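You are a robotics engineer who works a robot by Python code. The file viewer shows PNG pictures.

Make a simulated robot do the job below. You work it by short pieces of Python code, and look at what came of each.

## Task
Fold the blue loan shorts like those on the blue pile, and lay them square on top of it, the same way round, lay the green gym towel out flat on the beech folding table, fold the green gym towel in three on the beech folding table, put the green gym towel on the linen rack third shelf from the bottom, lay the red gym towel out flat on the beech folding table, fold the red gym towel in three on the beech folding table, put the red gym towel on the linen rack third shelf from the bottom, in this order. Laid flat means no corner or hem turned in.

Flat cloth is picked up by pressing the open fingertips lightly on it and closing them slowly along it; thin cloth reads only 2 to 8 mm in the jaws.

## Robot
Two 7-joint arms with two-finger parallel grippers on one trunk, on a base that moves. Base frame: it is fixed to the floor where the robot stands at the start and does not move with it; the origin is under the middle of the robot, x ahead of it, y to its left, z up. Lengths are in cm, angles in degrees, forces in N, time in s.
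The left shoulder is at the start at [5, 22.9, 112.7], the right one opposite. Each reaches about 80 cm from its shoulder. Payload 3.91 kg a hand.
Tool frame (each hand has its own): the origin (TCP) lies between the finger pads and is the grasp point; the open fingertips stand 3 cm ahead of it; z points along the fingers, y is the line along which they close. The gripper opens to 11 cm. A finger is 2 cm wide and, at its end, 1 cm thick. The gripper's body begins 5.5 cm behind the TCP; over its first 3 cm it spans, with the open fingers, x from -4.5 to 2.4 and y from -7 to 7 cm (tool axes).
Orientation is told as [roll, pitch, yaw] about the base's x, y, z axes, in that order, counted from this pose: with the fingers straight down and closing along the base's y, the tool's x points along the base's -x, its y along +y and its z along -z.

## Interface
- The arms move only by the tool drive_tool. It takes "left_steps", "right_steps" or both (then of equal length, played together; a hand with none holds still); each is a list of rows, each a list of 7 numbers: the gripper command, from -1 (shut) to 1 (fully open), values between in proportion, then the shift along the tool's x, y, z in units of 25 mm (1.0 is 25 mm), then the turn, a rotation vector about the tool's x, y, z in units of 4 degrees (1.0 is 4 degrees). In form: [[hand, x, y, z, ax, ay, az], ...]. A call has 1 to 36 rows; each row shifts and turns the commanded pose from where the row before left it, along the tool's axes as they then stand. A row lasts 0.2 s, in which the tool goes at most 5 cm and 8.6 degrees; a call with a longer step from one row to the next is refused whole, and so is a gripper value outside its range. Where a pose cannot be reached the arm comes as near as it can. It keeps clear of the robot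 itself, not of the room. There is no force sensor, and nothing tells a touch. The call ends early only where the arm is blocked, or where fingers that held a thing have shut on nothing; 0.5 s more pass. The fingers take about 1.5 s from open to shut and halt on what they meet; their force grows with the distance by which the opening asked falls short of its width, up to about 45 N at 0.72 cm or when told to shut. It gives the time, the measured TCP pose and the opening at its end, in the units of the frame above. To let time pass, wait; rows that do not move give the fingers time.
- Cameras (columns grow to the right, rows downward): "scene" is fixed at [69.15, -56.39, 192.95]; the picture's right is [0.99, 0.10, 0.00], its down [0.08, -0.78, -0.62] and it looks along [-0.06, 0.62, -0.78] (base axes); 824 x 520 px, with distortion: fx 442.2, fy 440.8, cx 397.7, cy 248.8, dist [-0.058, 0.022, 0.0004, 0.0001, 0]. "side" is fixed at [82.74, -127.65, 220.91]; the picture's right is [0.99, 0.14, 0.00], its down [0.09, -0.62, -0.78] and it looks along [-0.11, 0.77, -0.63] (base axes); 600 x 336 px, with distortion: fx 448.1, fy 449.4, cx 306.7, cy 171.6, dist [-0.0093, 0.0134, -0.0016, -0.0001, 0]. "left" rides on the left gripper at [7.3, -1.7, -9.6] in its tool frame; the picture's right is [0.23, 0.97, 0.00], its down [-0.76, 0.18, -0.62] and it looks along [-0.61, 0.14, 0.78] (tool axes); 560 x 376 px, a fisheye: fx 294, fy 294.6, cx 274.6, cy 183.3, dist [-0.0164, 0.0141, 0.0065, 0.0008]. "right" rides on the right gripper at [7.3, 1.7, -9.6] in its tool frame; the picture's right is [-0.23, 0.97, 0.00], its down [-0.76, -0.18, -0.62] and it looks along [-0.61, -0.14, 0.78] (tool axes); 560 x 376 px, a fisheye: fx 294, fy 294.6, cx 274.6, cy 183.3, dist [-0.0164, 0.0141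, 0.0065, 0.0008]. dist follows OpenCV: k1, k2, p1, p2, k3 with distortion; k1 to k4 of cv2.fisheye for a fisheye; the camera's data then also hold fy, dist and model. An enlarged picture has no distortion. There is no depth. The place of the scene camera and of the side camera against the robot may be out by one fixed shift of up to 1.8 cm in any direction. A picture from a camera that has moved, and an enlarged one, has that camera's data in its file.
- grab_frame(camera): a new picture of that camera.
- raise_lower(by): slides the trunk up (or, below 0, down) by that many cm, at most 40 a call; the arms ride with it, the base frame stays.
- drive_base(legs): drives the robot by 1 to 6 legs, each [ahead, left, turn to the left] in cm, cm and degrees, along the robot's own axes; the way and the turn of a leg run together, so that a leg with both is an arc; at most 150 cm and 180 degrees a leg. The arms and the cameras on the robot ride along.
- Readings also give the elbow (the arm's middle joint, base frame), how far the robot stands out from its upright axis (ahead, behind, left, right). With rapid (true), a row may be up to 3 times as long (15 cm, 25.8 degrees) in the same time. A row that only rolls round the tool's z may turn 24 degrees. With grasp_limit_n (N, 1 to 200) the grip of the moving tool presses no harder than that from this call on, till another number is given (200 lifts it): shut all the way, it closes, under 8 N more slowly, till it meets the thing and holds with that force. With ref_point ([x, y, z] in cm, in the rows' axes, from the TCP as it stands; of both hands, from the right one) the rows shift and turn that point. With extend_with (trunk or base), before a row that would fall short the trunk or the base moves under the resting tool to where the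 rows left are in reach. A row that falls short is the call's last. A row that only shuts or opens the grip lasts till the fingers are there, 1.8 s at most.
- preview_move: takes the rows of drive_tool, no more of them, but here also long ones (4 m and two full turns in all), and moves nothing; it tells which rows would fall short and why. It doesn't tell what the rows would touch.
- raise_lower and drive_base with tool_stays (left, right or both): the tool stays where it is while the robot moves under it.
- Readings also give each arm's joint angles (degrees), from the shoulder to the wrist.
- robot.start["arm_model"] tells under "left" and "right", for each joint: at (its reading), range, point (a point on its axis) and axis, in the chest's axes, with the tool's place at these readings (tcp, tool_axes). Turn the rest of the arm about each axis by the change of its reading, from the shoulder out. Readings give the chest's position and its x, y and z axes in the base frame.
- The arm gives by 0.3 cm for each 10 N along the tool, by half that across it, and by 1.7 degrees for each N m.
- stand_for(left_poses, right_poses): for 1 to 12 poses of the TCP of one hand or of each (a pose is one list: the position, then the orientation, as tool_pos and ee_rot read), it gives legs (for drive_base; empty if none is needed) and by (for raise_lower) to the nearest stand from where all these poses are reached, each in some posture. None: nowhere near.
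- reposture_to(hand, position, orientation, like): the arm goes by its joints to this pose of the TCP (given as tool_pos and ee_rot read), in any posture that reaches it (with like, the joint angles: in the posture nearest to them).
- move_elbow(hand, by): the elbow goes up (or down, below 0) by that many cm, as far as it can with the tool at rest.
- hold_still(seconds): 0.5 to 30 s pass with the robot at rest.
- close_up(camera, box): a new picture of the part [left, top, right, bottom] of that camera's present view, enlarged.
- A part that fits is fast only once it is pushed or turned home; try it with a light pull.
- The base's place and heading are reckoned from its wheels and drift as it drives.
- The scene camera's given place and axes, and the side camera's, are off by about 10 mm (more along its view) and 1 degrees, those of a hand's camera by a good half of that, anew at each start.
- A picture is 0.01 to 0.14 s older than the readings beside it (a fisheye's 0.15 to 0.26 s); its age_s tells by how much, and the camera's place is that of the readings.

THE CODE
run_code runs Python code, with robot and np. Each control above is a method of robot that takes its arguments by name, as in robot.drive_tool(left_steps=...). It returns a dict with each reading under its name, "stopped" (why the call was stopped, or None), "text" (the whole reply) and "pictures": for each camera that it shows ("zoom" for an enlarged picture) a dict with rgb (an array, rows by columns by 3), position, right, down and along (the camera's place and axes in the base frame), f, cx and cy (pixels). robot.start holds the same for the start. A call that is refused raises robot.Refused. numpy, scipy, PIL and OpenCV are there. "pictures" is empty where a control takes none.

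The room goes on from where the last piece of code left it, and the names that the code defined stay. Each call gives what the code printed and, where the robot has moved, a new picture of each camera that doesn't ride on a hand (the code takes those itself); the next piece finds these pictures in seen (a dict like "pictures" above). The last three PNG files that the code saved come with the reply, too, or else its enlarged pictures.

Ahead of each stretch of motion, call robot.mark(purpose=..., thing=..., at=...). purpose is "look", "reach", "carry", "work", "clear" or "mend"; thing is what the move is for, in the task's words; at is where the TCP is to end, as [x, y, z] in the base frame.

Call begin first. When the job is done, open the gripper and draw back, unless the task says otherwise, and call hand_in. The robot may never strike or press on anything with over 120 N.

Request:
begin()

```text
The code runs in /workdir/runs/start0.
time: 0.0
left_tool_pos: [31.1, 16.31, 109.38]
left_ee_rot: [-0.2, 0.0, 0.2]
left_grip_width: 11.0
left_joint angles: [119.1, 49.4, -87.9, 126.3, -60.1, 97.6, -100.5]
left_elbow: [23.88, 45.12, 123.29]
right_tool_pos: [40.73, -9.84, 116.6]
right_ee_rot: [0.0, 0.5, -0.2]
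right_grip_width: 11.0
right_joint angles: [131.2, 28.3, -101.5, 94.0, -53.2, 96.7, -115.6]
right_elbow: [26.51, -35.89, 130.99]
trunk travel left (down, up): [-34.7, 15.6]
robot x, y, heading: [0.3, -0.01, 0.0]
stands out: [45.0, 30.0, 51.0, 42.0]
chest position: [0.01, -0.02, 112.7]
chest axes: [[1.0, 0.0, 0.0], [0.0, 1.0, 0.0], [0.0, 0.0, 1.0]]
at 0 s; pictures: scene, side
```

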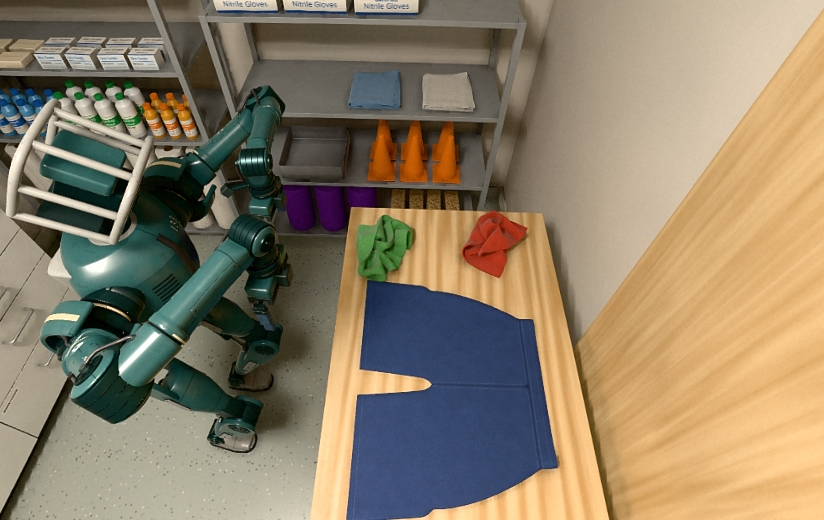

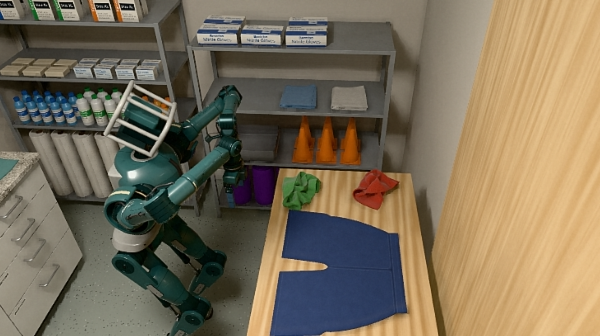

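```python
import numpy as np, cv2, json
from PIL import Image
print(robot.start.keys())
for k,v in robot.start.items():
    if k not in('pictures',): print(k, v)
for c,p in robot.start['pictures'].items():
    print(c,{k:(v if k!='rgb' else v.shape) for k,v in p.items()})
def save(p,name):
    Image.fromarray(np.asarray(p['rgb']).astype(np.uint8)).save(name)
L=robot.grab_frame(camera='left'); R=robot.grab_frame(camera='right')
print(L['text']); 
for r in (L,R):
  for c,p in r['pictures'].items():
    print(c,{k:(v if k!='rgb' else v.shape) for k,v in p.items()})
    save(p,c+'.png')
```

```text
dict_keys(['stopped', 'text', 'time', 'left_tool_pos', 'left_ee_rot', 'left_grip_width', 'left_joint angles', 'left_elbow', 'right_tool_pos', 'right_ee_rot', 'right_grip_width', 'right_joint angles', 'right_elbow', 'trunk travel left (down, up)', 'robot x, y, heading', 'stands out', 'chest position', 'chest axes', 'pictures', 'arm_model'])
stopped None
text time: 0.0
left_tool_pos: [31.1, 16.31, 109.38]
left_ee_rot: [-0.2, 0.0, 0.2]
left_grip_width: 11.0
left_joint angles: [119.1, 49.4, -87.9, 126.3, -60.1, 97.6, -100.5]
left_elbow: [23.88, 45.12, 123.29]
right_tool_pos: [40.73, -9.84, 116.6]
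right_ee_rot: [0.0, 0.5, -0.2]
right_grip_width: 11.0
right_joint angles: [131.2, 28.3, -101.5, 94.0, -53.2, 96.7, -115.6]
right_elbow: [26.51, -35.89, 130.99]
trunk travel left (down, up): [-34.7, 15.6]
robot x, y, heading: [0.3, -0.01, 0.0]
stands out: [45.0, 30.0, 51.0, 42.0]
chest position: [0.01, -0.02, 112.7]
chest axes: [[1.0, 0.0, 0.0], [0.0, 1.0, 0.0], [0.0, 0.0, 1.0]]
time 0.0
left_tool_pos [31.1, 16.31, 109.38]
left_ee_rot [-0.2, 0.0, 0.2]
left_grip_width 11.0
left_joint angles [119.1, 49.4, -87.9, 126.3, -60.1, 97.6, -100.5]
left_elbow [23.88, 45.12, 123.29]
right_tool_pos [40.73, -9.84, 116.6]
right_ee_rot [0.0, 0.5, -0.2]
right_grip_width 11.0
right_joint angles [131.2, 28.3, -101.5, 94.0, -53.2, 96.7, -115.6]
right_elbow [26.51, -35.89, 130.99]
trunk travel left (down, up) [-34.7, 15.6]
robot x, y, heading [0.3, -0.01, 0.0]
stands out [45.0, 30.0, 51.0, 42.0]
chest position [0.01, -0.02, 112.7]
chest axes [[1.0, 0.0, 0.0], [0.0, 1.0, 0.0], [0.0, 0.0, 1.0]]
arm_model {'left': {'at': [119.05, 49.41, -87.87, 126.26, -60.15, 97.62, -100.49], 'range': [[-66.0, 170.0], [-23.0, 147.0], [-147.0, 147.0], [2.0, 144.0], [-164.0, 164.0], [-115.0, 115.0], [-172.0, 172.0]], 'point': [[5.0, 16.46, 0.0], [5.0, 22.9, 0.0], [10.29, 29.96, 2.94], [23.92, 45.14, 10.6], [27.37, 36.25, 12.89], [31.13, 16.4, 15.67], [31.12, 16.37, 10.17]], 'axis': [[0.0, -1.0, 0.0], [-0.4856, 0.0, 0.8742], [-0.5687, -0.7594, -0.3159], [0.5099, -0.0241, -0.8599], [-0.1841, 0.9734, -0.1365], [0.9826, 0.1856, -0.0014], [0.0006, 0.0041, 1.0]], 'slides': [False, False, False, False, False, False, False], 'tcp': [31.11, 16.32, -3.33], 'tool_axes': [[-1.0, -0.0037, 0.0006], [-0.0037, 1.0, -0.0041], [-0.0006, -0.0041, -1.0]]}, 'right': {'at': [131.15, 28.26, -101.51, 94.04, -53.17, 96.74, -115.59], 'range':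 [[-66.0, 170.0], [-23.0, 147.0], [-147.0, 147.0], [2.0, 144.0], [-164.0, 164.0], [-115.0, 115.0], [-172.0, 172.0]], 'point': [[5.0, -16.46, 0.0], [5.0, -22.9, 0.0], [11.17, -27.3, 5.39], [26.52, -35.85, 18.28], [32.07, -28.09, 20.55], [40.89, -9.84, 22.87], [40.84, -9.84, 17.37]], 'axis': [[0.0, -1.0, 0.0], [0.6581, 0.0, -0.753], [0.6632, -0.4735, 0.5796], [-0.5737, 0.1758, 0.8], [0.4327, 0.8943, 0.1138], [-0.9006, 0.4347, 0.008], [-0.0087, 0.0003, -1.0]], 'slides': [False, False, False, False, False, False, False], 'tcp': [40.73, -9.84, 3.87], 'tool_axes': [[-1.0, 0.0031, 0.0087], [0.0031, 1.0, 0.0003], [-0.0087, 0.0003, -1.0]]}}
scene {'position': array([ 69.15, -56.39, 192.95]), 'right': array([0.995 , 0.0996, 0.    ]), 'down': array([ 0.078 , -0.7798, -0.6211]), 'along': array([-0.0619,  0.6181, -0.7837]), 'f': 442.2, 'cx': 397.7, 'cy': 248.8, 'fy': 440.8, 'dist': array([-0.058 ,  0.022 ,  0.0004,  0.0001,  0.    ]), 'model': 'radial', 'age_s': 0.13, 'rgb': (520, 824, 3)}
right {'position': array([ 33.59,  -8.14, 126.22]), 'right': array([ 0.2308,  0.9729, -0.0027]), 'down': array([ 0.7672, -0.1803,  0.6156]), 'along': array([ 0.5985, -0.1442, -0.7881]), 'f': 294.0, 'cx': 274.6, 'cy': 183.3, 'fy': 294.6, 'dist': array([-0.0164,  0.0141,  0.0065,  0.0008]), 'model': 'fisheye', 'age_s': 0.219, 'rgb': (376, 560, 3)}
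left {'position': array([ 23.84,  14.73, 118.84]), 'right': array([-0.2303,  0.9731, -0.0042]), 'down': array([0.7621, 0.183 , 0.621 ]), 'along': array([ 0.6051,  0.1397, -0.7838]), 'f': 294.0, 'cx': 274.6, 'cy': 183.3, 'fy': 294.6, 'dist': array([-0.0164,  0.0141,  0.0065,  0.0008]), 'model': 'fisheye', 'age_s': 0.197, 'rgb': (376, 560, 3)}
side {'position': array([  82.74, -127.65,  220.91]), 'right': array([0.9903, 0.1388, 0.    ]), 'down': array([ 0.0873, -0.6226, -0.7777]), 'along': array([-0.108 ,  0.7701, -0.6287]), 'f': 448.1, 'cx': 306.7, 'cy': 171.6, 'fy': 449.4, 'dist': array([-0.0093,  0.0134, -0.0016, -0.0001,  0.    ]), 'model': 'radial', 'age_s': 0.125, 'rgb': (336, 600, 3)}
taken
left {'position': array([ 23.84,  14.73, 118.84]), 'right': array([-0.2303,  0.9731, -0.0042]), 'down': array([0.7621, 0.183 , 0.621 ]), 'along': array([ 0.6051,  0.1397, -0.7838]), 'f': 294.0, 'cx': 274.6, 'cy': 183.3, 'fy': 294.6, 'dist': array([-0.0164,  0.0141,  0.0065,  0.0008]), 'model': 'fisheye', 'age_s': 0.197, 'rgb': (376, 560, 3)}
right {'position': array([ 33.59,  -8.14, 126.22]), 'right': array([ 0.2308,  0.9729, -0.0027]), 'down': array([ 0.7672, -0.1803,  0.6156]), 'along': array([ 0.5985, -0.1442, -0.7881]), 'f': 294.0, 'cx': 274.6, 'cy': 183.3, 'fy': 294.6, 'dist': array([-0.0164,  0.0141,  0.0065,  0.0008]), 'model': 'fisheye', 'age_s': 0.219, 'rgb': (376, 560, 3)}
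at 0 s; pictures: left.png, right.png
```

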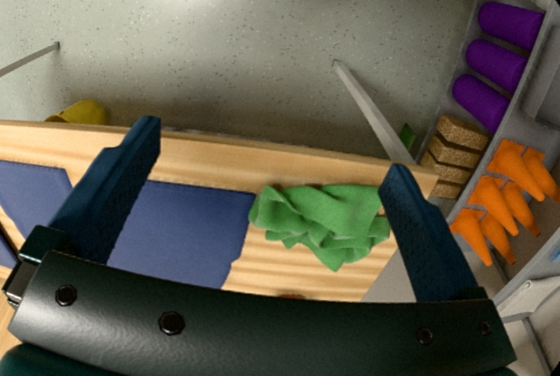

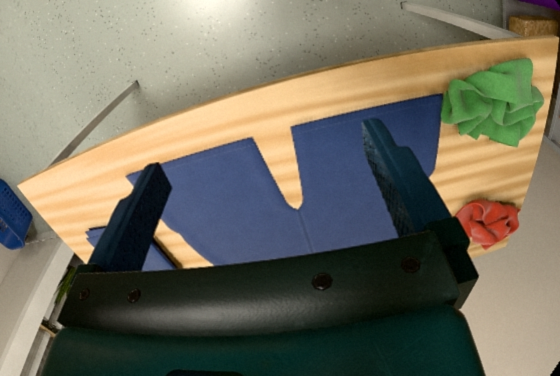

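```python
import numpy as np, cv2
from scipy.spatial.transform import Rotation as Ro
def project(p,X):
    X=np.atleast_2d(np.asarray(X,float))-p['position']
    x=X@p['right']; y=X@p['down']; z=X@p['along']
    fy=p.get('fy',p['f'])
    m=p.get('model'); d=p.get('dist')
    if m=='fisheye':
        r=np.hypot(x,y); th=np.arctan2(r,z)
        td=th*(1+d[0]*th**2+d[1]*th**4+d[2]*th**6+d[3]*th**8)
        s=td/np.maximum(r,1e-9); u=x*s; v=y*s
    else:
        u=x/z; v=y/z
        if d is not None and m=='radial':
            r2=u*u+v*v; k=1+d[0]*r2+d[1]*r2**2+d[4]*r2**3
            u,v=u*k+2*d[2]*u*v+d[3]*(r2+2*u*u), v*k+d[2]*(r2+2*v*v)+2*d[3]*u*v
    return np.stack([p['cx']+p['f']*u,p['cy']+fy*v],-1)
def ray(p,uv):
    uv=np.atleast_2d(np.asarray(uv,float)); fy=p.get('fy',p['f'])
    a=(uv[:,0]-p['cx'])/p['f']; b=(uv[:,1]-p['cy'])/fy
    m=p.get('model'); d=p.get('dist')
    if m=='fisheye':
        td=np.hypot(a,b); th=td.copy()
        for i in range(30): th=td/(1+d[0]*th**2+d[1]*th**4+d[2]*th**6+d[3]*th**8)
        s=np.sin(th)/np.maximum(td,1e-9); x,y,z=a*s,b*s,np.cos(th)
    else:
        x,y=a.copy(),b.copy()
        if d is not None and m=='radial':
            for i in range(30):
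                r2=x*x+y*y; k=1+d[0]*r2+d[1]*r2**2+d[4]*r2**3
                x,y=(a-2*d[2]*x*y-d[3]*(r2+2*x*x))/k,(b-d[2]*(r2+2*y*y)-2*d[3]*x*y)/k
        z=np.ones_like(x)
    D=np.outer(x,p['right'])+np.outer(y,p['down'])+np.outer(z,p['along'])
    return D/np.linalg.norm(D,axis=1,keepdims=True)
def onz(p,uv,z):
    D=ray(p,uv); t=(z-p['position'][2])/D[:,2]
    return p['position']+D*t[:,None]
def tri(*obs):
    A=np.zeros((3,3)); b=np.zeros(3); Ds=[]
    for p,uv in obs:
        d=ray(p,uv)[0]; M=np.eye(3)-np.outer(d,d); A+=M; b+=M@p['position']; Ds.append((M,p['position']))
    X=np.linalg.solve(A,b)
    return X.round(2),[round(float(np.linalg.norm(M@(X-c))),2) for M,c in Ds]
def topdown(p,z,xr,yr,s=8,name=None,grid=10):
    # picture: up = +x (away from robot), left = +y
    xs=np.arange(xr[1],xr[0],-1/s); ys=np.arange(yr[1],yr[0],-1/s)
    Y,X=np.meshgrid(ys,xs); P=np.stack([X.ravel(),Y.ravel(),np.full(X.size,z)],-1)
    uv=project(p,P).reshape(X.shape+(2,)).astype(np.float32)
    im=cv2.remap(np.ascontiguousarray(p['rgb']).astype(np.uint8),uv[...,0],uv[...,1],cv2.INTER_CUBIC)
    raw=im.copy()
    if grid:
        for gx in np.arange(np.ceil(xr[0]/grid)*grid,xr[1],grid):
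            r=int((xr[1]-gx)*s); ov=im.copy(); cv2.line(ov,(0,r),(im.shape[1],r),(255,255,255),1); im=cv2.addWeighted(im,.65,ov,.35,0); cv2.putText(im,'x%g'%gx,(2,r-2),0,.4,(0,0,0),1)
        for gy in np.arange(np.ceil(yr[0]/grid)*grid,yr[1],grid):
            c=int((yr[1]-gy)*s); ov=im.copy(); cv2.line(ov,(c,0),(c,im.shape[0]),(255,255,255),1); im=cv2.addWeighted(im,.65,ov,.35,0); cv2.putText(im,'y%g'%gy,(c+2,12),0,.4,(0,0,0),1)
    if name: Image.fromarray(im).save(name)
    return raw
def zoom(cam,box,name=None):
    r=robot.close_up(camera=cam,box=list(box)); p=r['pictures']['zoom']
    if name: save(p,name)
    return p
S0=robot.start['pictures']
z1=zoom('scene',[320,190,600,330],'z1.png'); z2=zoom('right',[0,140,240,320],'z2.png'); z3=zoom('scene',[190,0,550,240],'z3.png')
print({k:(v if k!='rgb' else v.shape) for k,v in z1.items()})
print(tri((S0['scene'],[351,208]),(S0['side'],[279,168]),(S0['left'],[438,175])))
print(tri((S0['scene'],[431,384]),(S0['side'],[328,267]),(S0['right'],[297,209])))
print(tri((S0['scene'],[359,369]),(S0['side'],[281,257]),(S0['right'],[291,127])))
print(tri((S0['scene'],[368,280]),(S0['side'],[289,210]),(S0['right'],[443,95]),(S0['left'],[255,194])))
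```

```text
{'position': array([ 69.15, -56.39, 192.95]), 'right': array([0.995 , 0.0996, 0.    ]), 'down': array([ 0.078 , -0.7798, -0.6211]), 'along': array([-0.0619,  0.6181, -0.7837]), 'f': 1287.9, 'cx': 227.1, 'cy': 225.5, 'age_s': 0.13, 'rgb': (517, 824, 3)}
(array([43.44, 47.88, 80.81]), [1.23, 2.0, 1.43])
(array([ 74.54, -13.25,  81.45]), [1.39, 1.21, 0.53])
(array([ 55.48, -10.95,  81.71]), [1.39, 1.17, 0.75])
(array([54.25, 17.49, 81.71]), [1.75, 1.9, 0.77, 1.48])
at 0 s; pictures: z1.png, z2.png, z3.png
```

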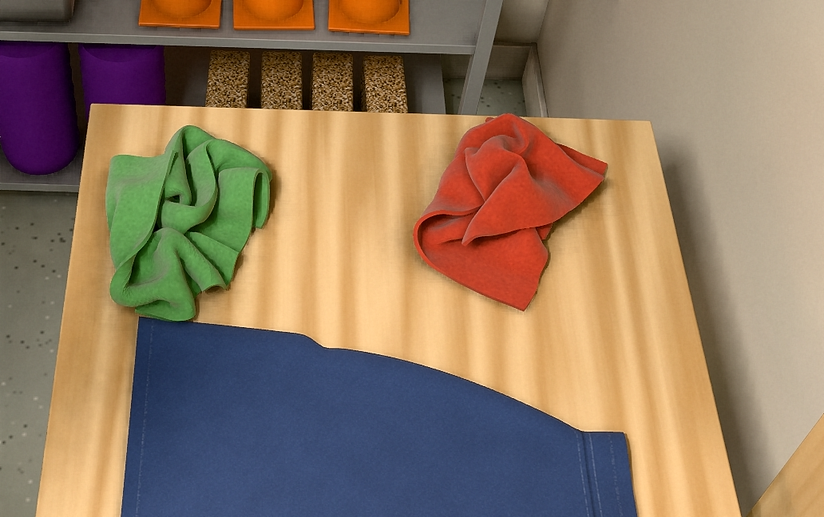

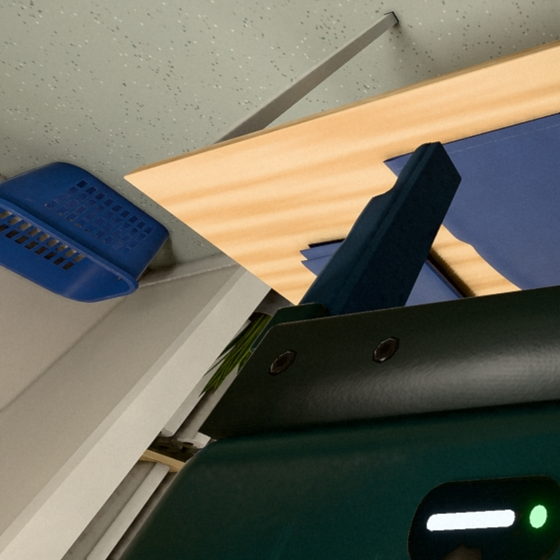

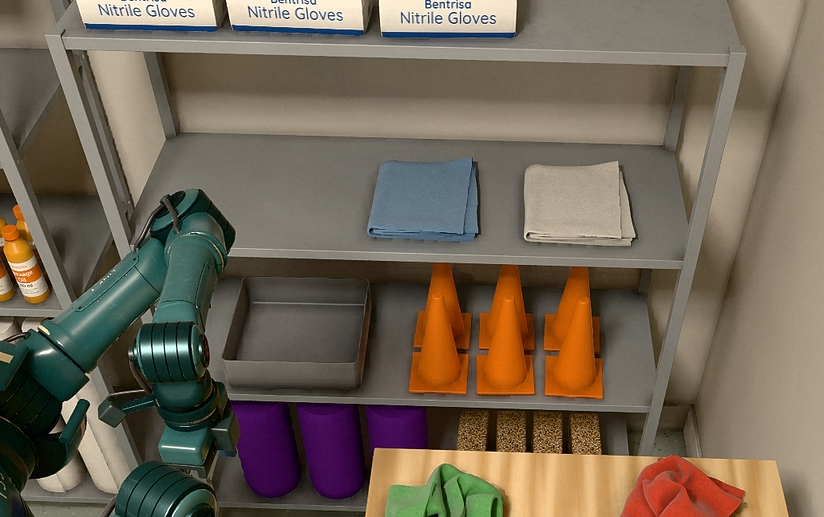

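```python
_=topdown(S0['scene'],81.3,(35,125),(-60,60),s=8,name='a.png')
_=topdown(S0['right'],81.3,(35,125),(-110,60),s=6,name='b.png')
_=topdown(S0['side'],81.3,(35,125),(-60,60),s=8,name='c.png')
```

```text
at 0 s; pictures: a.png, b.png, c.png
```

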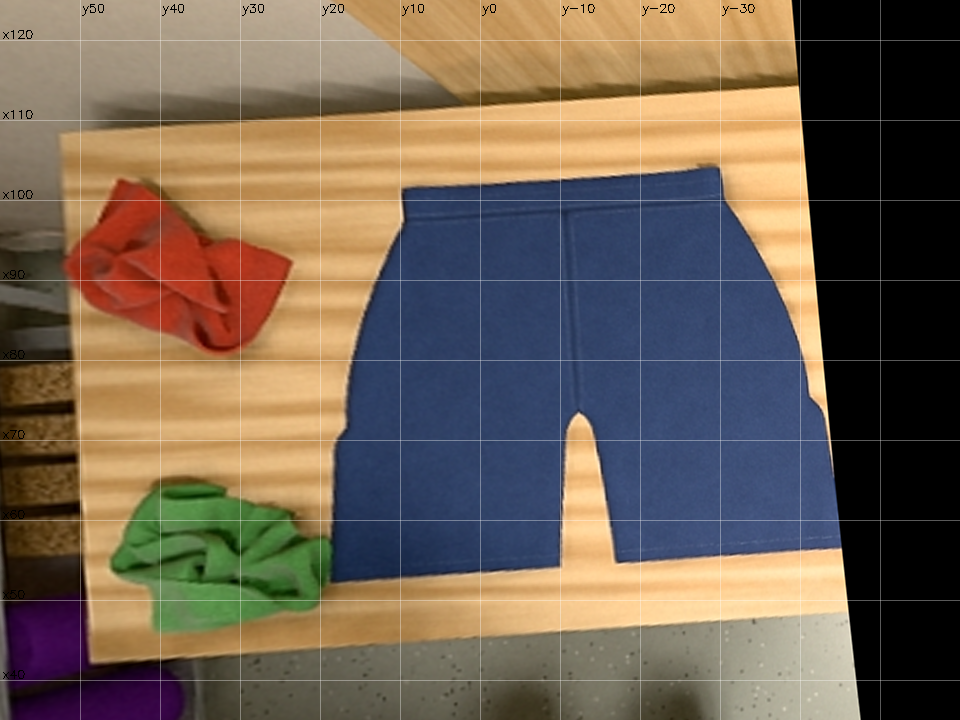

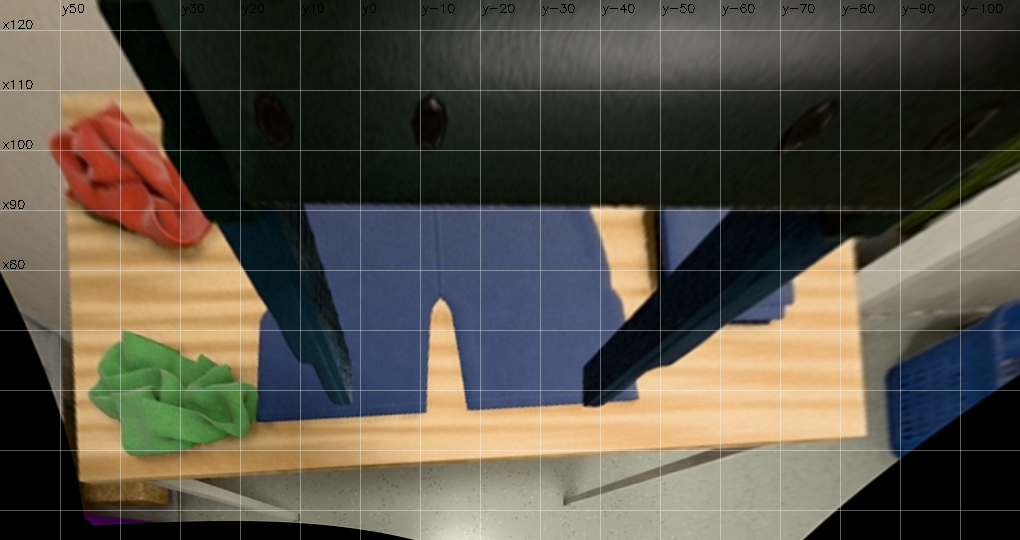

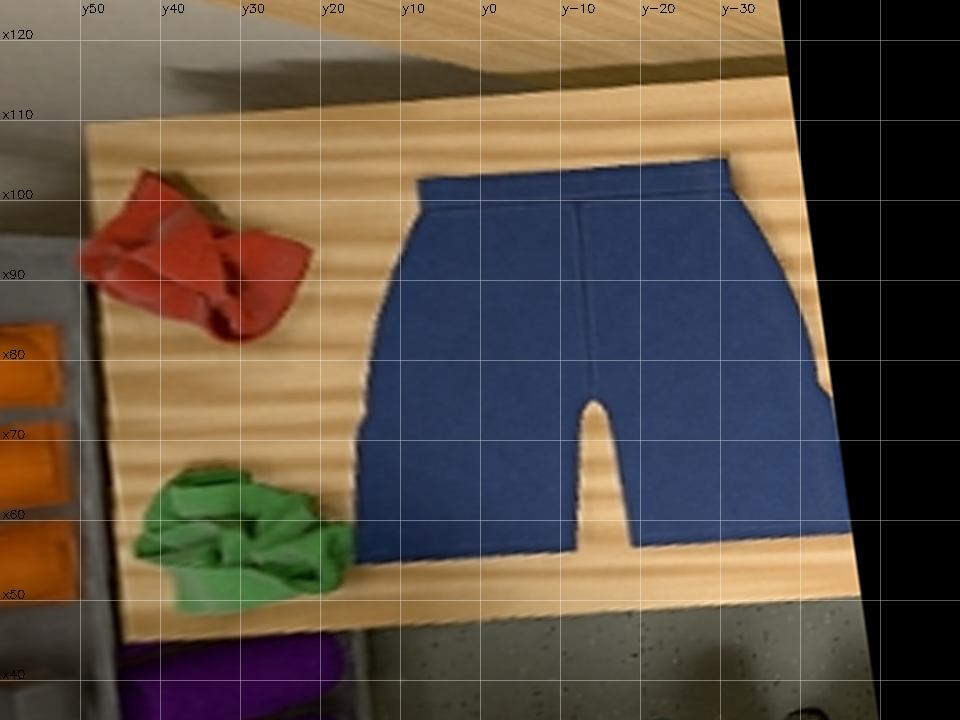

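```python
sc,sd=S0['scene'],S0['side']
print('feet',onz(sc,[[273,380],[257,440],[230,375],[208,437]],0).round(1))
print('shelf3 FR',tri((sc,[497,119]),(sd,[386,115])))
print('shelf3 BR',tri((sc,[489,65]),(sd,[383,83])))
print('shelf3 BL',tri((sc,[258,59]),(sd,[218,78])))
print('shelf4 FR',tri((sc,[526,21]),(sd,[396,50])))
print('shelf4 FL',tri((sc,[200,15]),(sd,[188,44])))
print('shelf2 FR',tri((sc,[485,187]),(sd,[380,168])))
z1=zoom('side',[170,0,420,230],'z1.png'); z2=zoom('side',[0,70,290,336],'z2.png'); z3=zoom('left',[280,0,560,376],'z3.png')
```

```text
feet [[  5.2  14.3   0. ]
 [  5.4 -12.1   0. ]
 [-15.2  14.5   0. ]
 [-15.6 -13.3   0. ]]
shelf3 FR (array([ 99.7 , 134.17,  61.86]), [0.14, 0.14])
shelf3 BR (array([ 98.62, 198.91,  53.45]), [1.8, 1.8])
shelf3 BL (array([ -4.39, 107.85,  98.56]), [3.32, 3.32])
shelf4 FR (array([ 98.58, 105.84, 121.38]), [1.45, 1.45])
shelf4 FL (array([ -4.02,  72.96, 133.01]), [1.87, 1.87])
shelf2 FR (array([ 99.73, 127.3 ,  21.91]), [0.07, 0.07])
at 0 s; pictures: z1.png, z2.png, z3.png
```

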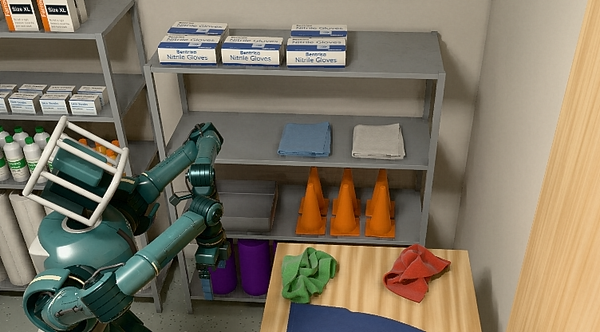

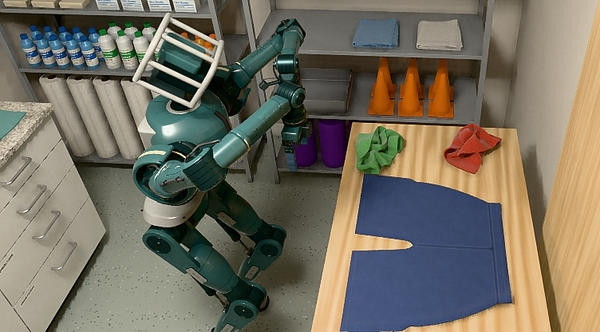

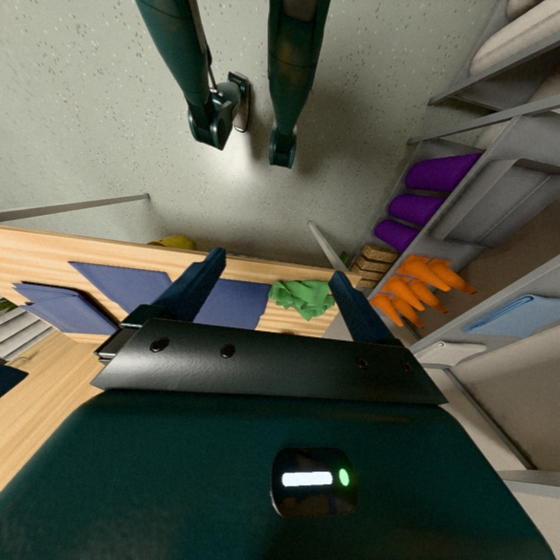

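```python
z1=zoom('left',[0,170,90,300],'z1.png')
print({k:(v if k!='rgb' else v.shape) for k,v in z1.items()})
z2=zoom('right',[70,200,200,290],'z2.png')
```

```text
{'position': array([ 23.84,  14.73, 118.84]), 'right': array([-0.2303,  0.9731, -0.0042]), 'down': array([0.7621, 0.183 , 0.621 ]), 'along': array([ 0.6051,  0.1397, -0.7838]), 'f': 765.2, 'cx': 1118.5, 'cy': 67.5, 'age_s': 0.197, 'rgb': (560, 560, 3)}
at 0 s; pictures: z1.png, z2.png
```

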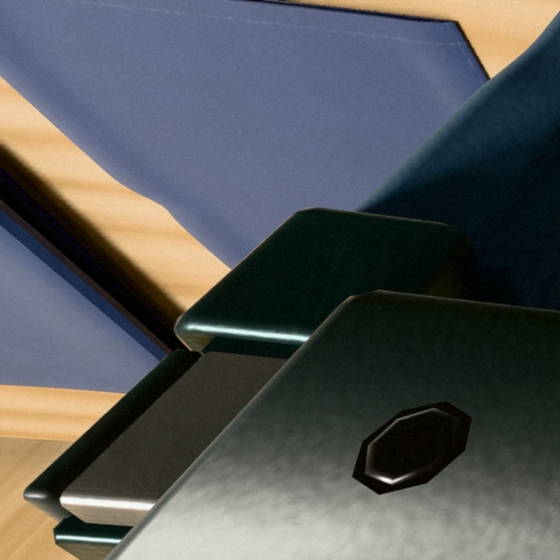

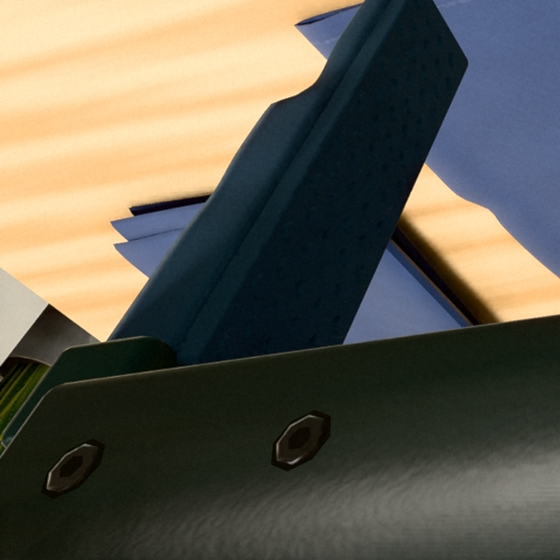

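```python
z1=zoom('left',[0,120,110,376],'z1.png')
_=topdown(z1,83,(50,125),(-95,-30),s=8,name='a.png')
R0=np.diag([-1.,1,-1])
def rotm(rpy): return Ro.from_euler('xyz',rpy,degrees=True).as_matrix()@R0
def rpy_of(R): return Ro.from_matrix(R@R0.T).as_euler('xyz',degrees=True)
AM=robot.start['arm_model']
def fk(hand,q,full=False):
    m=AM[hand]; Rr=np.eye(3); t=np.zeros(3); pts=[]; axs=[]
    for i in range(7):
        a=np.array(m['axis'][i]); p=np.array(m['point'][i])
        pts.append(Rr@p+t); axs.append(Rr@a)
        Ri=Ro.from_rotvec(a/np.linalg.norm(a)*np.radians(q[i]-m['at'][i])).as_matrix()
        t=Rr@(p-Ri@p)+t; Rr=Rr@Ri
    P=Rr@np.array(m['tcp'])+t; T=Rr@np.array(m['tool_axes']).T
    return (P,T,np.array(pts),np.array(axs)) if full else (P,T)
ST=dict(robot.start)
def upd(r):
    global ST
    for k,v in r.items():
        if k not in('pictures','text'): ST[k]=v
    return r
def show(r=None):
    if r is not None: upd(r); print('stopped:',r.get('stopped'))
    for k in('time','left_tool_pos','left_ee_rot','left_grip_width','left_joint angles','right_tool_pos','right_ee_rot','right_grip_width','right_joint angles','robot x, y, heading','chest position'): print('  ',k,ST[k])
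def pose(h): return np.array(ST[h+'_tool_pos'],float),rotm(ST[h+'_ee_rot'])
for h in('left','right'):
    P,T,pts,axs=fk(h,AM[h]['at'],True); print(h,P,np.linalg.norm(pts[3]-pts[1]),np.linalg.norm(pts[5]-pts[3]),np.linalg.norm(P-pts[5]))
r=robot.preview_move(right_steps=[[1,-8,-16,0,0,0,0]]); print(r['text'])
print(robot.stand_for(right_poses=[[85,-60,86,0,0,0],[103,-28,84,0,0,0]])['text'])
```

```text
left [31.11 16.32 -3.33] 31.06354776904918 30.06121421366742 19.00017894652574
right [40.73 -9.84  3.87] 31.063987187738796 30.068007915390737 19.000673672267517
right hand would fall short: row 1 (row 1: joint 7 at its end (1 is at the shoulder); short by 12.0 cm and 0.0 degrees; no clear posture reaches the last pose from here; it does with the base 10.0 cm ahead and 0.0 to the left and the trunk moved by 15.0; it does with the tool turned by [-21.0, -21.0, 0.0] degrees about the base axes; with extend_with the robot looks for a place from which the rows are in reach)
legs: [[30.0, -30.0, 0.0], [0.0, 0.0, 90.0]]
by: -10.0
at 0 s; pictures: scene, side, z1.png, a.png
```

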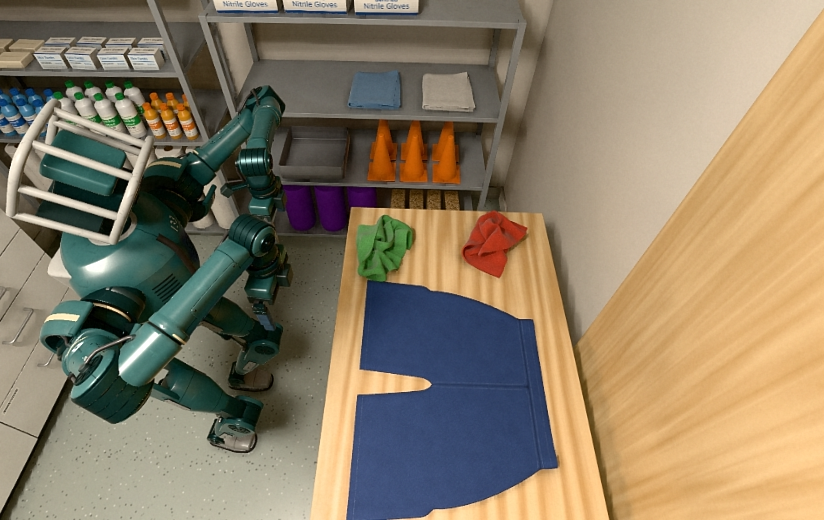

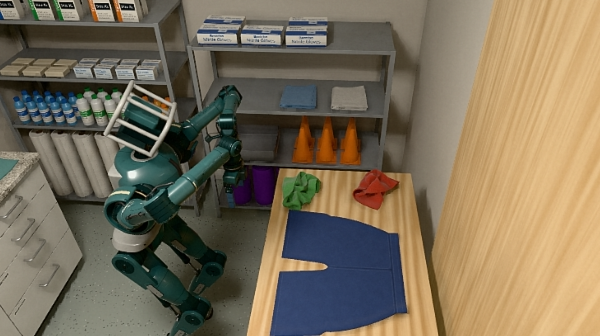

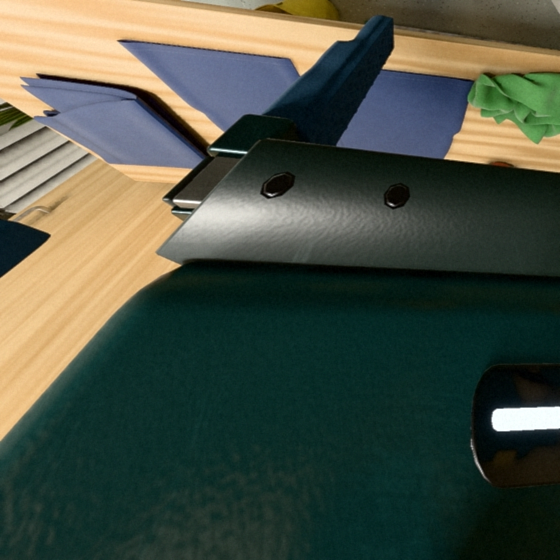

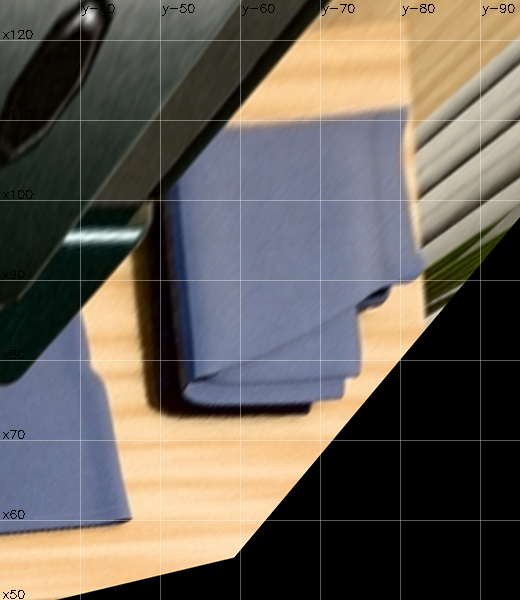

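```python
z1=zoom('scene',[20,180,330,480]); z2=zoom('side',[90,140,290,336])
def overlay(p,name,polys):
    im=np.ascontiguousarray(p['rgb']).astype(np.uint8).copy()
    for P,col,lab in polys:
        uv=project(p,P)
        cv2.polylines(im,[uv.round().astype(np.int32)],False,col,1)
        if lab: cv2.putText(im,lab,tuple(int(a) for a in uv[-1]),0,.4,col,1)
    Image.fromarray(im).save(name)
polys=[]
for x in(0,10,20):
    polys.append(([[x,-13,z] for z in range(0,121,10)],(255,255,0),'x%d'%x))
for z in range(0,121,20):
    polys.append(([[x,-13,z] for x in (0,10,20,25)],(255,0,0),'z%d'%z))
overlay(z1,'z1.png',polys); overlay(z2,'z2.png',polys)
```

```text
at 0 s; pictures: z1.png, z2.png
```

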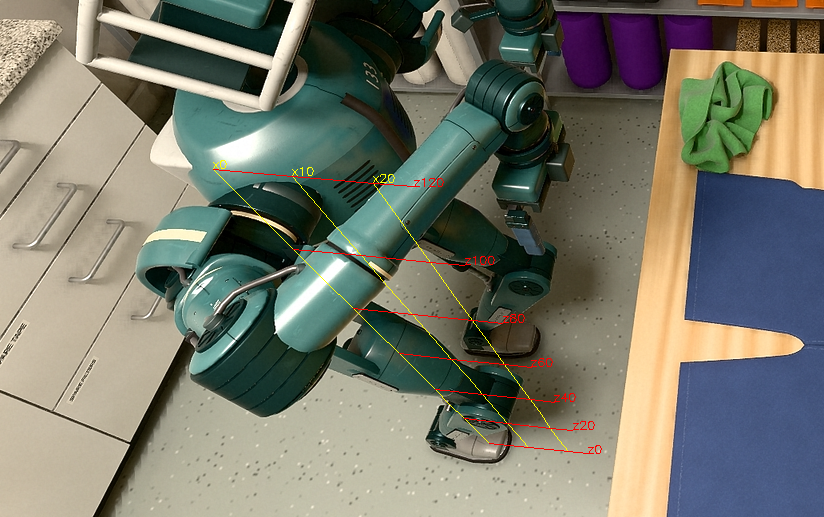

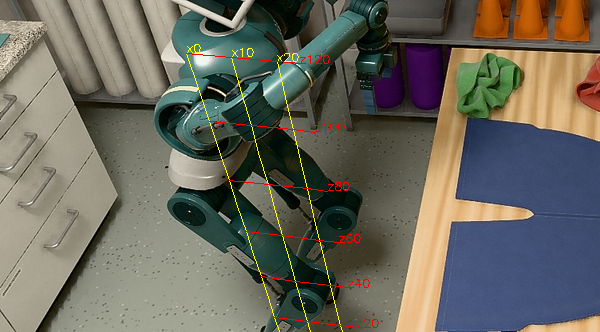

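```python
Lp,Rp=S0['left'],S0['right']
print('leg right foot',onz(Lp,[57,46],0).round(1),onz(Rp,[137,83],0).round(1),tri((Lp,[57,46]),(Rp,[137,83])))
print('leg left foot',onz(Lp,[336,63],0).round(1),onz(Rp,[404,5],0).round(1),tri((Lp,[336,63]),(Rp,[404,5])))
print('bucket',onz(Lp,[[88,99],[107,112],[60,112]],0).round(1))
print('basket',onz(Rp,[[3,180],[30,212],[24,246]],0).round(1))
print('green',onz(Lp,[[408,124]],0).round(1))
print('table corners R',onz(Rp,[[18,186],[557,35]],81.3).round(1))
z1=zoom('left',[20,20,200,150],'z1.png'); z2=zoom('left',[320,40,470,200],'z2.png'); z3=zoom('right',[230,100,340,220],'z3.png')
```

```text
leg right foot [[ 59.4 -82.7   0. ]] [[ 55.7 -81.    0. ]] (array([ 54.61, -73.14,  12.48]), [1.23, 1.23])
leg left foot [[48.2 46.   0. ]] [[48.3 44.8  0. ]] (array([49.18, 47.39, -5.84]), [0.25, 0.25])
bucket [[ 85.7 -65.2   0. ]
 [ 91.5 -54.1   0. ]
 [ 95.4 -85.1  -0. ]]
basket [[  78.3 -234.9    0. ]
 [ 112.8 -230.8   -0. ]
 [ 148.9 -287.3    0. ]]
green [[65.4 89.8  0. ]]
table corners R [[ 52.8 -83.8  81.3]
 [ 44.5  46.2  81.3]]
at 0 s; pictures: z1.png, z2.png, z3.png
```

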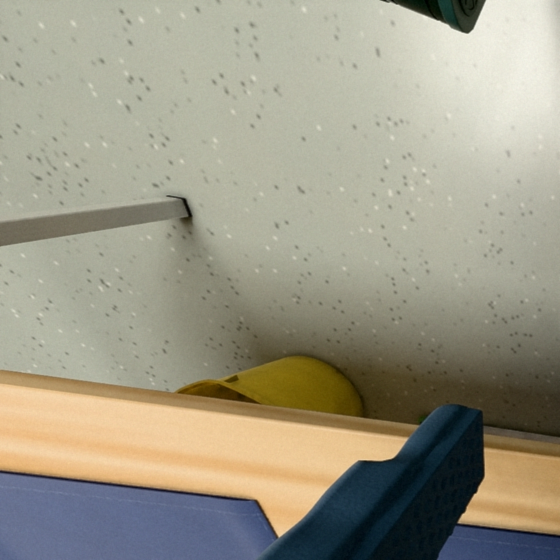

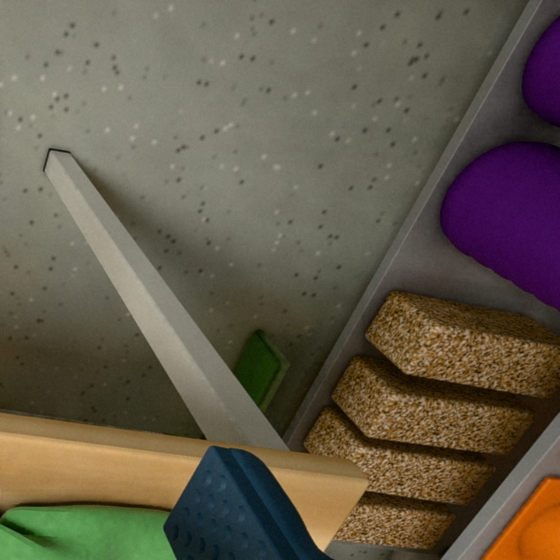

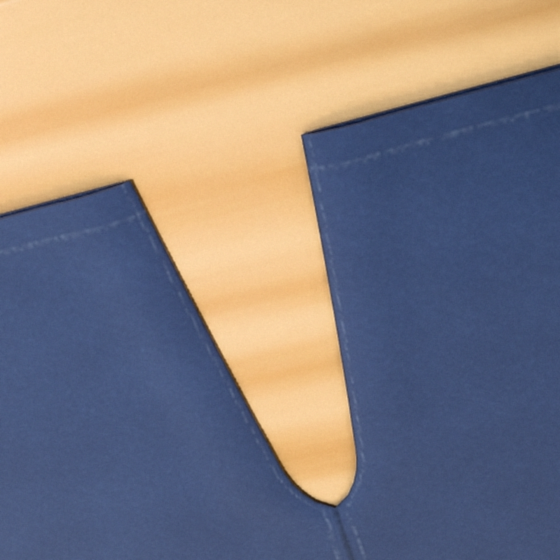

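```python
from scipy.optimize import least_squares
from scipy.interpolate import PchipInterpolator
from scipy.spatial.transform import RotationSpline, Slerp
def Rz(a): return Ro.from_euler('z',a,degrees=True).as_matrix()
def Rx(a): return Ro.from_euler('x',a,degrees=True).as_matrix()
def Ry(a): return Ro.from_euler('y',a,degrees=True).as_matrix()
def ik_all(hand,P,R,base,cz=112.7,n=72):
    """analytic-ish sweep over the elbow angle; returns list of (q,elbow_world,margin)"""
    B=Rz(base[2]); c=np.array([base[0]-.3,base[1],cz]); p=B.T@(np.asarray(P,float)-c); T=B.T@R
    m=AM[hand]; S=np.array(m['point'][1]); W=p-19*T[:,2]; d=np.linalg.norm(W-S)
    return d,W,S,T,p
def ik(hand,P,R,base,cz=112.7,q0=None,wq=0.02):
    d,W,S,T,p=ik_all(hand,P,R,base,cz); m=AM[hand]; rg=np.array(m['range'])
    if q0 is None: q0=np.array([80,30,-60,70,-50,60,0.])
    q0=np.clip(np.array(q0,float),rg[:,0]+1,rg[:,1]-1)
    def f(q):
        a,b=fk(hand,q); return np.r_[(a-p)*3,Ro.from_matrix(b@T.T).as_rotvec()*100,wq*(q-q0)]
    s=least_squares(f,q0,bounds=(rg[:,0],rg[:,1]),max_nfev=40)
    a,b,pts,_=fk(hand,s.x,True)
    return dict(q=s.x.round(0),err=round(float(np.linalg.norm(s.fun[:3])/3),2),aerr=round(float(np.degrees(np.linalg.norm(s.fun[3:6])/100)),1),d=round(float(d),1),elbow=pts[3].round(0),wrist=W.round(0))
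def ori(yaw,pitch=0,roll=0):
    """fingers down, camera on the side `yaw` points to (world heading); pitch>0 tips the fingers toward that side; roll>0 tips them to the left of it"""
    return Rz(yaw)@Ry(-pitch)@Rx(roll)@Rz(180)@R0
print(ori(0,30).round(2), ori(0,0,30).round(2))
for base in[(30,-20,-35),(30,-15,-40),(30,-10,-45)]:
    print(base)
    print(' L',ik('left',[102,-27,84.5],ori(3.5,25),base)); print(' R',ik('right',[61,-42,84.5],ori(3.5,0),base))
for base in[(28,25,-35),(28,25,-40),(28,30,-45)]:
    print(base)
    print(' L',ik('left',[100,5,85],ori(3.5,15,-40),base)); print(' R',ik('right',[58,13,85],ori(3.5,0,-40),base))
print('rack bottom edge',onz(z2,[[540,0],[285,440]],12).round(1))
```

```text
[[ 0.87 -0.    0.5 ]
 [-0.   -1.    0.  ]
 [ 0.5  -0.   -0.87]] [[ 1.   -0.    0.  ]
 [-0.   -0.87  0.5 ]
 [-0.   -0.5  -0.87]]
(30, -20, -35)
 L {'q': array([  78.,   40.,  -89.,   65., -119.,   70.,   70.]), 'err': 0.01, 'aerr': 0.0, 'd': 53.7, 'elbow': array([29., 41., -5.]), 'wrist': array([ 57.,  31., -11.])}
 R {'q': array([  83.,   16., -100.,  102.,  -99.,   80.,   49.]), 'err': 0.01, 'aerr': 0.0, 'd': 41.4, 'elbow': array([ 35., -29.,  -4.]), 'wrist': array([38., -0., -9.])}
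(30, -15, -40)
 L {'q': array([  78.,   40.,  -90.,   63., -119.,   70.,   73.]), 'err': 0.01, 'aerr': 0.0, 'd': 54.1, 'elbow': array([29., 41., -5.]), 'wrist': array([ 57.,  32., -11.])}
 R {'q': array([  84.,   16., -100.,   96.,  -97.,   79.,   38.]), 'err': 0.01, 'aerr': 0.0, 'd': 43.6, 'elbow': array([ 35., -29.,  -3.]), 'wrist': array([41., -1., -9.])}
(30, -10, -45)
 L {'q': array([  79.,   40.,  -91.,   60., -118.,   71.,   75.]), 'err': 0.01, 'aerr': 0.0, 'd': 54.9, 'elbow': array([30., 41., -5.]), 'wrist': array([ 58.,  33., -11.])}
 R {'q': array([  85.,   14., -101.,   88.,  -94.,   78.,   27.]), 'err': 0.01, 'aerr': 0.0, 'd': 46.6, 'elbow': array([ 35., -28.,  -3.]), 'wrist': array([45., -0., -9.])}
(28, 25, -35)
 L {'q': array([ 74.,  32., -84.,  47., -77.,  40.,  36.]), 'err': 0.01, 'aerr': 0.0, 'd': 57.6, 'elbow': array([31., 38., -7.]), 'wrist': array([ 60.,  32., -14.])}
 R {'q': array([  89.,  -23., -114.,   89., -101.,  105.,   75.]), 'err': 0.01, 'aerr': 0.0, 'd': 46.2, 'elbow': array([33., -9., -1.]), 'wrist': array([ 24.,  17., -13.])}
(28, 25, -40)
 L {'q': array([ 72.,  42., -83.,  56., -81.,  39.,  42.]), 'err': 0.01, 'aerr': 0.0, 'd': 55.8, 'elbow': array([28., 42., -7.]), 'wrist': array([ 57.,  37., -14.])}
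 R {'q': array([  78.,  -23., -106.,   87., -116.,  115.,   67.]), 'err': 0.29, 'aerr': 0.4, 'd': 47.4, 'elbow': array([32., -9., -7.]), 'wrist': array([ 23.,  19., -13.])}
(28, 30, -45)
 L {'q': array([ 72.,  43., -83.,  54., -83.,  38.,  46.]), 'err': 0.01, 'aerr': 0.0, 'd': 56.2, 'elbow': array([28., 42., -7.]), 'wrist': array([ 57.,  39., -14.])}
 R {'q': array([  88.,  -23., -113.,   88., -109.,  104.,   64.]), 'err': 0.01, 'aerr': 0.0, 'd': 46.7, 'elbow': array([33., -9., -2.]), 'wrist': array([ 24.,  17., -13.])}
rack bottom edge [[16.4 91.  12. ]
 [77.9 95.6 12. ]]
at 0 s; pictures: none, as the robot has not moved
```

```python
GR={'left':1.0,'right':1.0}
def gcmd(w): return float(np.clip(w/5.5-1,-1,1))
def to_rows(P0,Rm0,Ps,Rs,gs):
    rows=[]; P,R=np.array(P0,float),Rm0
    for p,r,g in zip(Ps,Rs,gs):
        rows.append([float(g)]+list(R.T@(p-P)/2.5)+list(np.degrees(Ro.from_matrix(R.T@r).as_rotvec())/4)); P,R=np.array(p,float),r
    return [[float(a) for a in r] for r in rows]
def path(h,wps,start=None):
    """wps: list of (n_rows, pos, R, grip). smooth spline through them; returns Ps,Rs,gs"""
    P0,Rm0=start if start is not None else pose(h)
    t=np.r_[0,np.cumsum([w[0] for w in wps])].astype(float)
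    Ps=[P0];Rs=[Rm0];gs=[GR[h]]
    for w in wps:
        Ps.append(Ps[-1] if w[1] is None else np.array(w[1],float)); Rs.append(Rs[-1] if w[2] is None else w[2]); gs.append(gs[-1] if len(w)<4 or w[3] is None else w[3])
    Ps=np.array(Ps); tt=np.arange(1,t[-1]+1)
    P=PchipInterpolator(t,Ps)(tt) if len(t)>2 else np.array([np.interp(tt,t,Ps[:,i]) for i in range(3)]).T
    R=Slerp(t,Ro.from_matrix(np.array(Rs)))(tt).as_matrix(); g=np.interp(tt,t,gs)
    return P,R,g
def rows_for(h,wps):
    P,R,g=path(h,wps); return to_rows(*pose(h),P,R,g)
def preview(left=None,right=None):
    kw={}
    if left: kw['left_steps']=rows_for('left',left)
    if right: kw['right_steps']=rows_for('right',right)
    r=robot.preview_move(**kw); return r
def rel(base,P,R):
    b=ST['robot x, y, heading']; B=Rz(b[2]-base[2])
    return B@(np.array(P,float)-[base[0],base[1],0])+[b[0],b[1],0], B@R
def test(base,Lp_,Rp_):
    l=rel(base,*Lp_); r=rel(base,*Rp_)
    pl,_=pose('left'); pr,_=pose('right')
    res=preview([(10,[45,28,105],ori(100)),(10,[50,28,100],ori(20)),(14,l[0],l[1])],[(10,[45,-20,108],ori(100)),(10,[45,-20,100],ori(20)),(14,r[0],r[1])])
    print(base,l[0].round(0),r[0].round(0),res['text'][:600]); return res
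r=test((30,-15,-40),([102,-27,84.5],ori(3.5,25)),([61,-42,84.5],ori(3.5,0)))
print([k for k in r])
for base in[(28,20,-20),(28,20,-10),(28,22,-30),(24,24,-25)]:
    r=test(base,([100,5,85],ori(3.5,30,-35)),([58,13,85],ori(3.5,-10,-25)))
```

```text
(30, -15, -40) [63. 37. 84.] [41. -1. 84.] left hand would fall short: row 7, 8, 9, 10, 11, 12, 13, 14, 15, 16, 17, 18, 19, 20 (row 7: joint 6, 7 at its end (1 is at the shoulder); short by 1.5 cm and 7.0 degrees; another posture of the arm reaches the last pose; with extend_with the robot looks for a place from which the rows are in reach)
['stopped', 'text', 'left hand would fall short', 'pictures']
(28, 20, -20) [73. 11. 85.] [31.  4. 85.] left hand would fall short: row 7, 8, 9, 10, 11, 12, 13, 14, 15, 16, 17, 18, 19, 20, 21, 22, 23, 24, 25, 26, 27, 28, 29, 30, 31, 32, 33, 34 (row 7: joint 6, 7 at its end (1 is at the shoulder); short by 1.5 cm and 7.0 degrees; another posture of the arm reaches the last pose; with extend_with the robot looks for a place from which the rows are in reach)
(28, 20, -10) [74. -2. 85.] [31. -2. 85.] left hand would fall short: row 7, 8, 9, 10, 11, 12, 13, 14, 15, 16, 17, 18, 19, 20, 21, 22, 23, 24, 25, 26, 27, 28, 29, 30, 31, 32, 33, 34 (row 7: joint 6, 7 at its end (1 is at the shoulder); short by 1.5 cm and 7.0 degrees; the last pose is in reach with the trunk moved by -10.0 cm; with extend_with the robot looks for a place from which the rows are in reach)
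(28, 22, -30) [71. 21. 85.] [31.  7. 85.] left hand would fall short: row 7, 8, 9, 10, 11, 12, 13, 14, 15, 16, 17, 18, 19, 20, 22, 24, 25, 27, 29, 31 (row 7: joint 6, 7 at its end (1 is at the shoulder); short by 1.5 cm and 7.0 degrees; another posture of the arm reaches the last pose; with extend_with the robot looks for a place from which the rows are in reach)
(24, 24, -25) [77. 15. 85.] [36.  4. 85.] left hand would fall short: row 7, 8, 9, 10, 11, 12, 13, 14, 15, 16, 17, 18, 19, 20, 21, 22, 23, 24, 25, 26, 27, 28, 29, 30, 31, 32, 33, 34 (row 7: joint 6, 7 at its end (1 is at the shoulder); short by 1.5 cm and 7.0 degrees; the last pose is in reach with the trunk moved by -5.0 cm; with extend_with the robot looks for a place from which the rows are in reach)
at 0 s; pictures: scene, side
```

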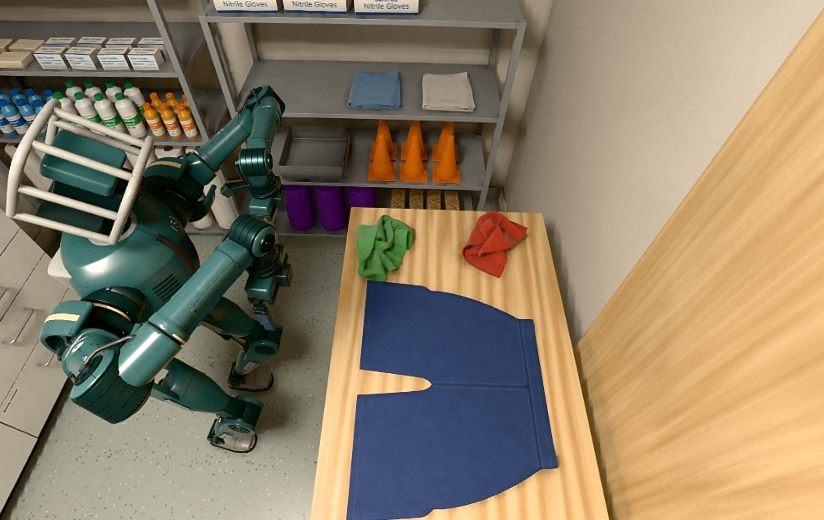

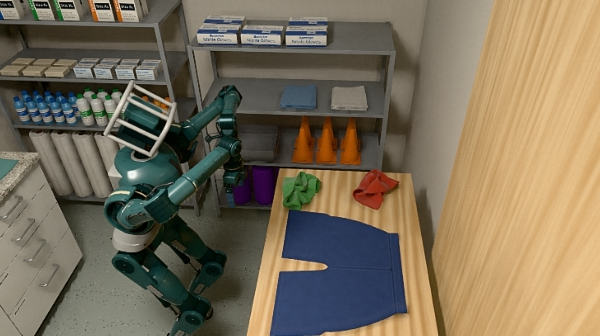

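```python
def test(base,Lp_,Rp_):
    l=rel(base,*Lp_); r=rel(base,*Rp_)
    res=preview([(10,[45,28,105],ori(260)),(10,[50,28,100],ori(340)),(14,l[0],l[1])],[(10,[45,-20,108],ori(100)),(10,[45,-20,100],ori(20)),(14,r[0],r[1])])
    print(base,l[0].round(0),r[0].round(0),res['text'][:700]); return res
r=test((30,-15,-40),([102,-27,84.5],ori(3.5,25)),([61,-42,84.5],ori(3.5,0)))
r=test((30,-25,-25),([102,-27,84.5],ori(3.5,25)),([61,-42,84.5],ori(3.5,0)))
for base in[(28,20,-20),(28,20,-25),(28,22,-30),(30,17,-25),(30,12,-25)]:
    r=test(base,([100,5,85],ori(3.5,25,-35)),([58,13,85],ori(3.5,-5,-30)))
```

```text
(30, -15, -40) [63. 37. 84.] [41. -1. 84.] every row is in reach
(30, -25, -25) [66. 29. 84.] [36. -2. 84.] every row is in reach
(28, 20, -20) [73. 11. 85.] [31.  4. 85.] every row is in reach
(28, 20, -25) [72. 17. 85.] [30.  6. 85.] every row is in reach
(28, 22, -30) [71. 21. 85.] [31.  7. 85.] every row is in reach
(30, 17, -25) [69. 19. 85.] [27.  8. 85.] every row is in reach
(30, 12, -25) [67. 23. 85.] [25. 13. 85.] right hand would fall short: row 34 (row 34: joint 2, 6 at its end (1 is at the shoulder); short by 1.8 cm and 1.0 degrees; no clear posture reaches the last pose from here; it does with the base 0.0 cm ahead and 10.0 to the left; it does with the tool turned by [13.0, 7.0, -1.0] degrees about the base axes; with extend_with the robot looks for a place from which the rows are in reach)
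at 0 s; pictures: scene, side
```

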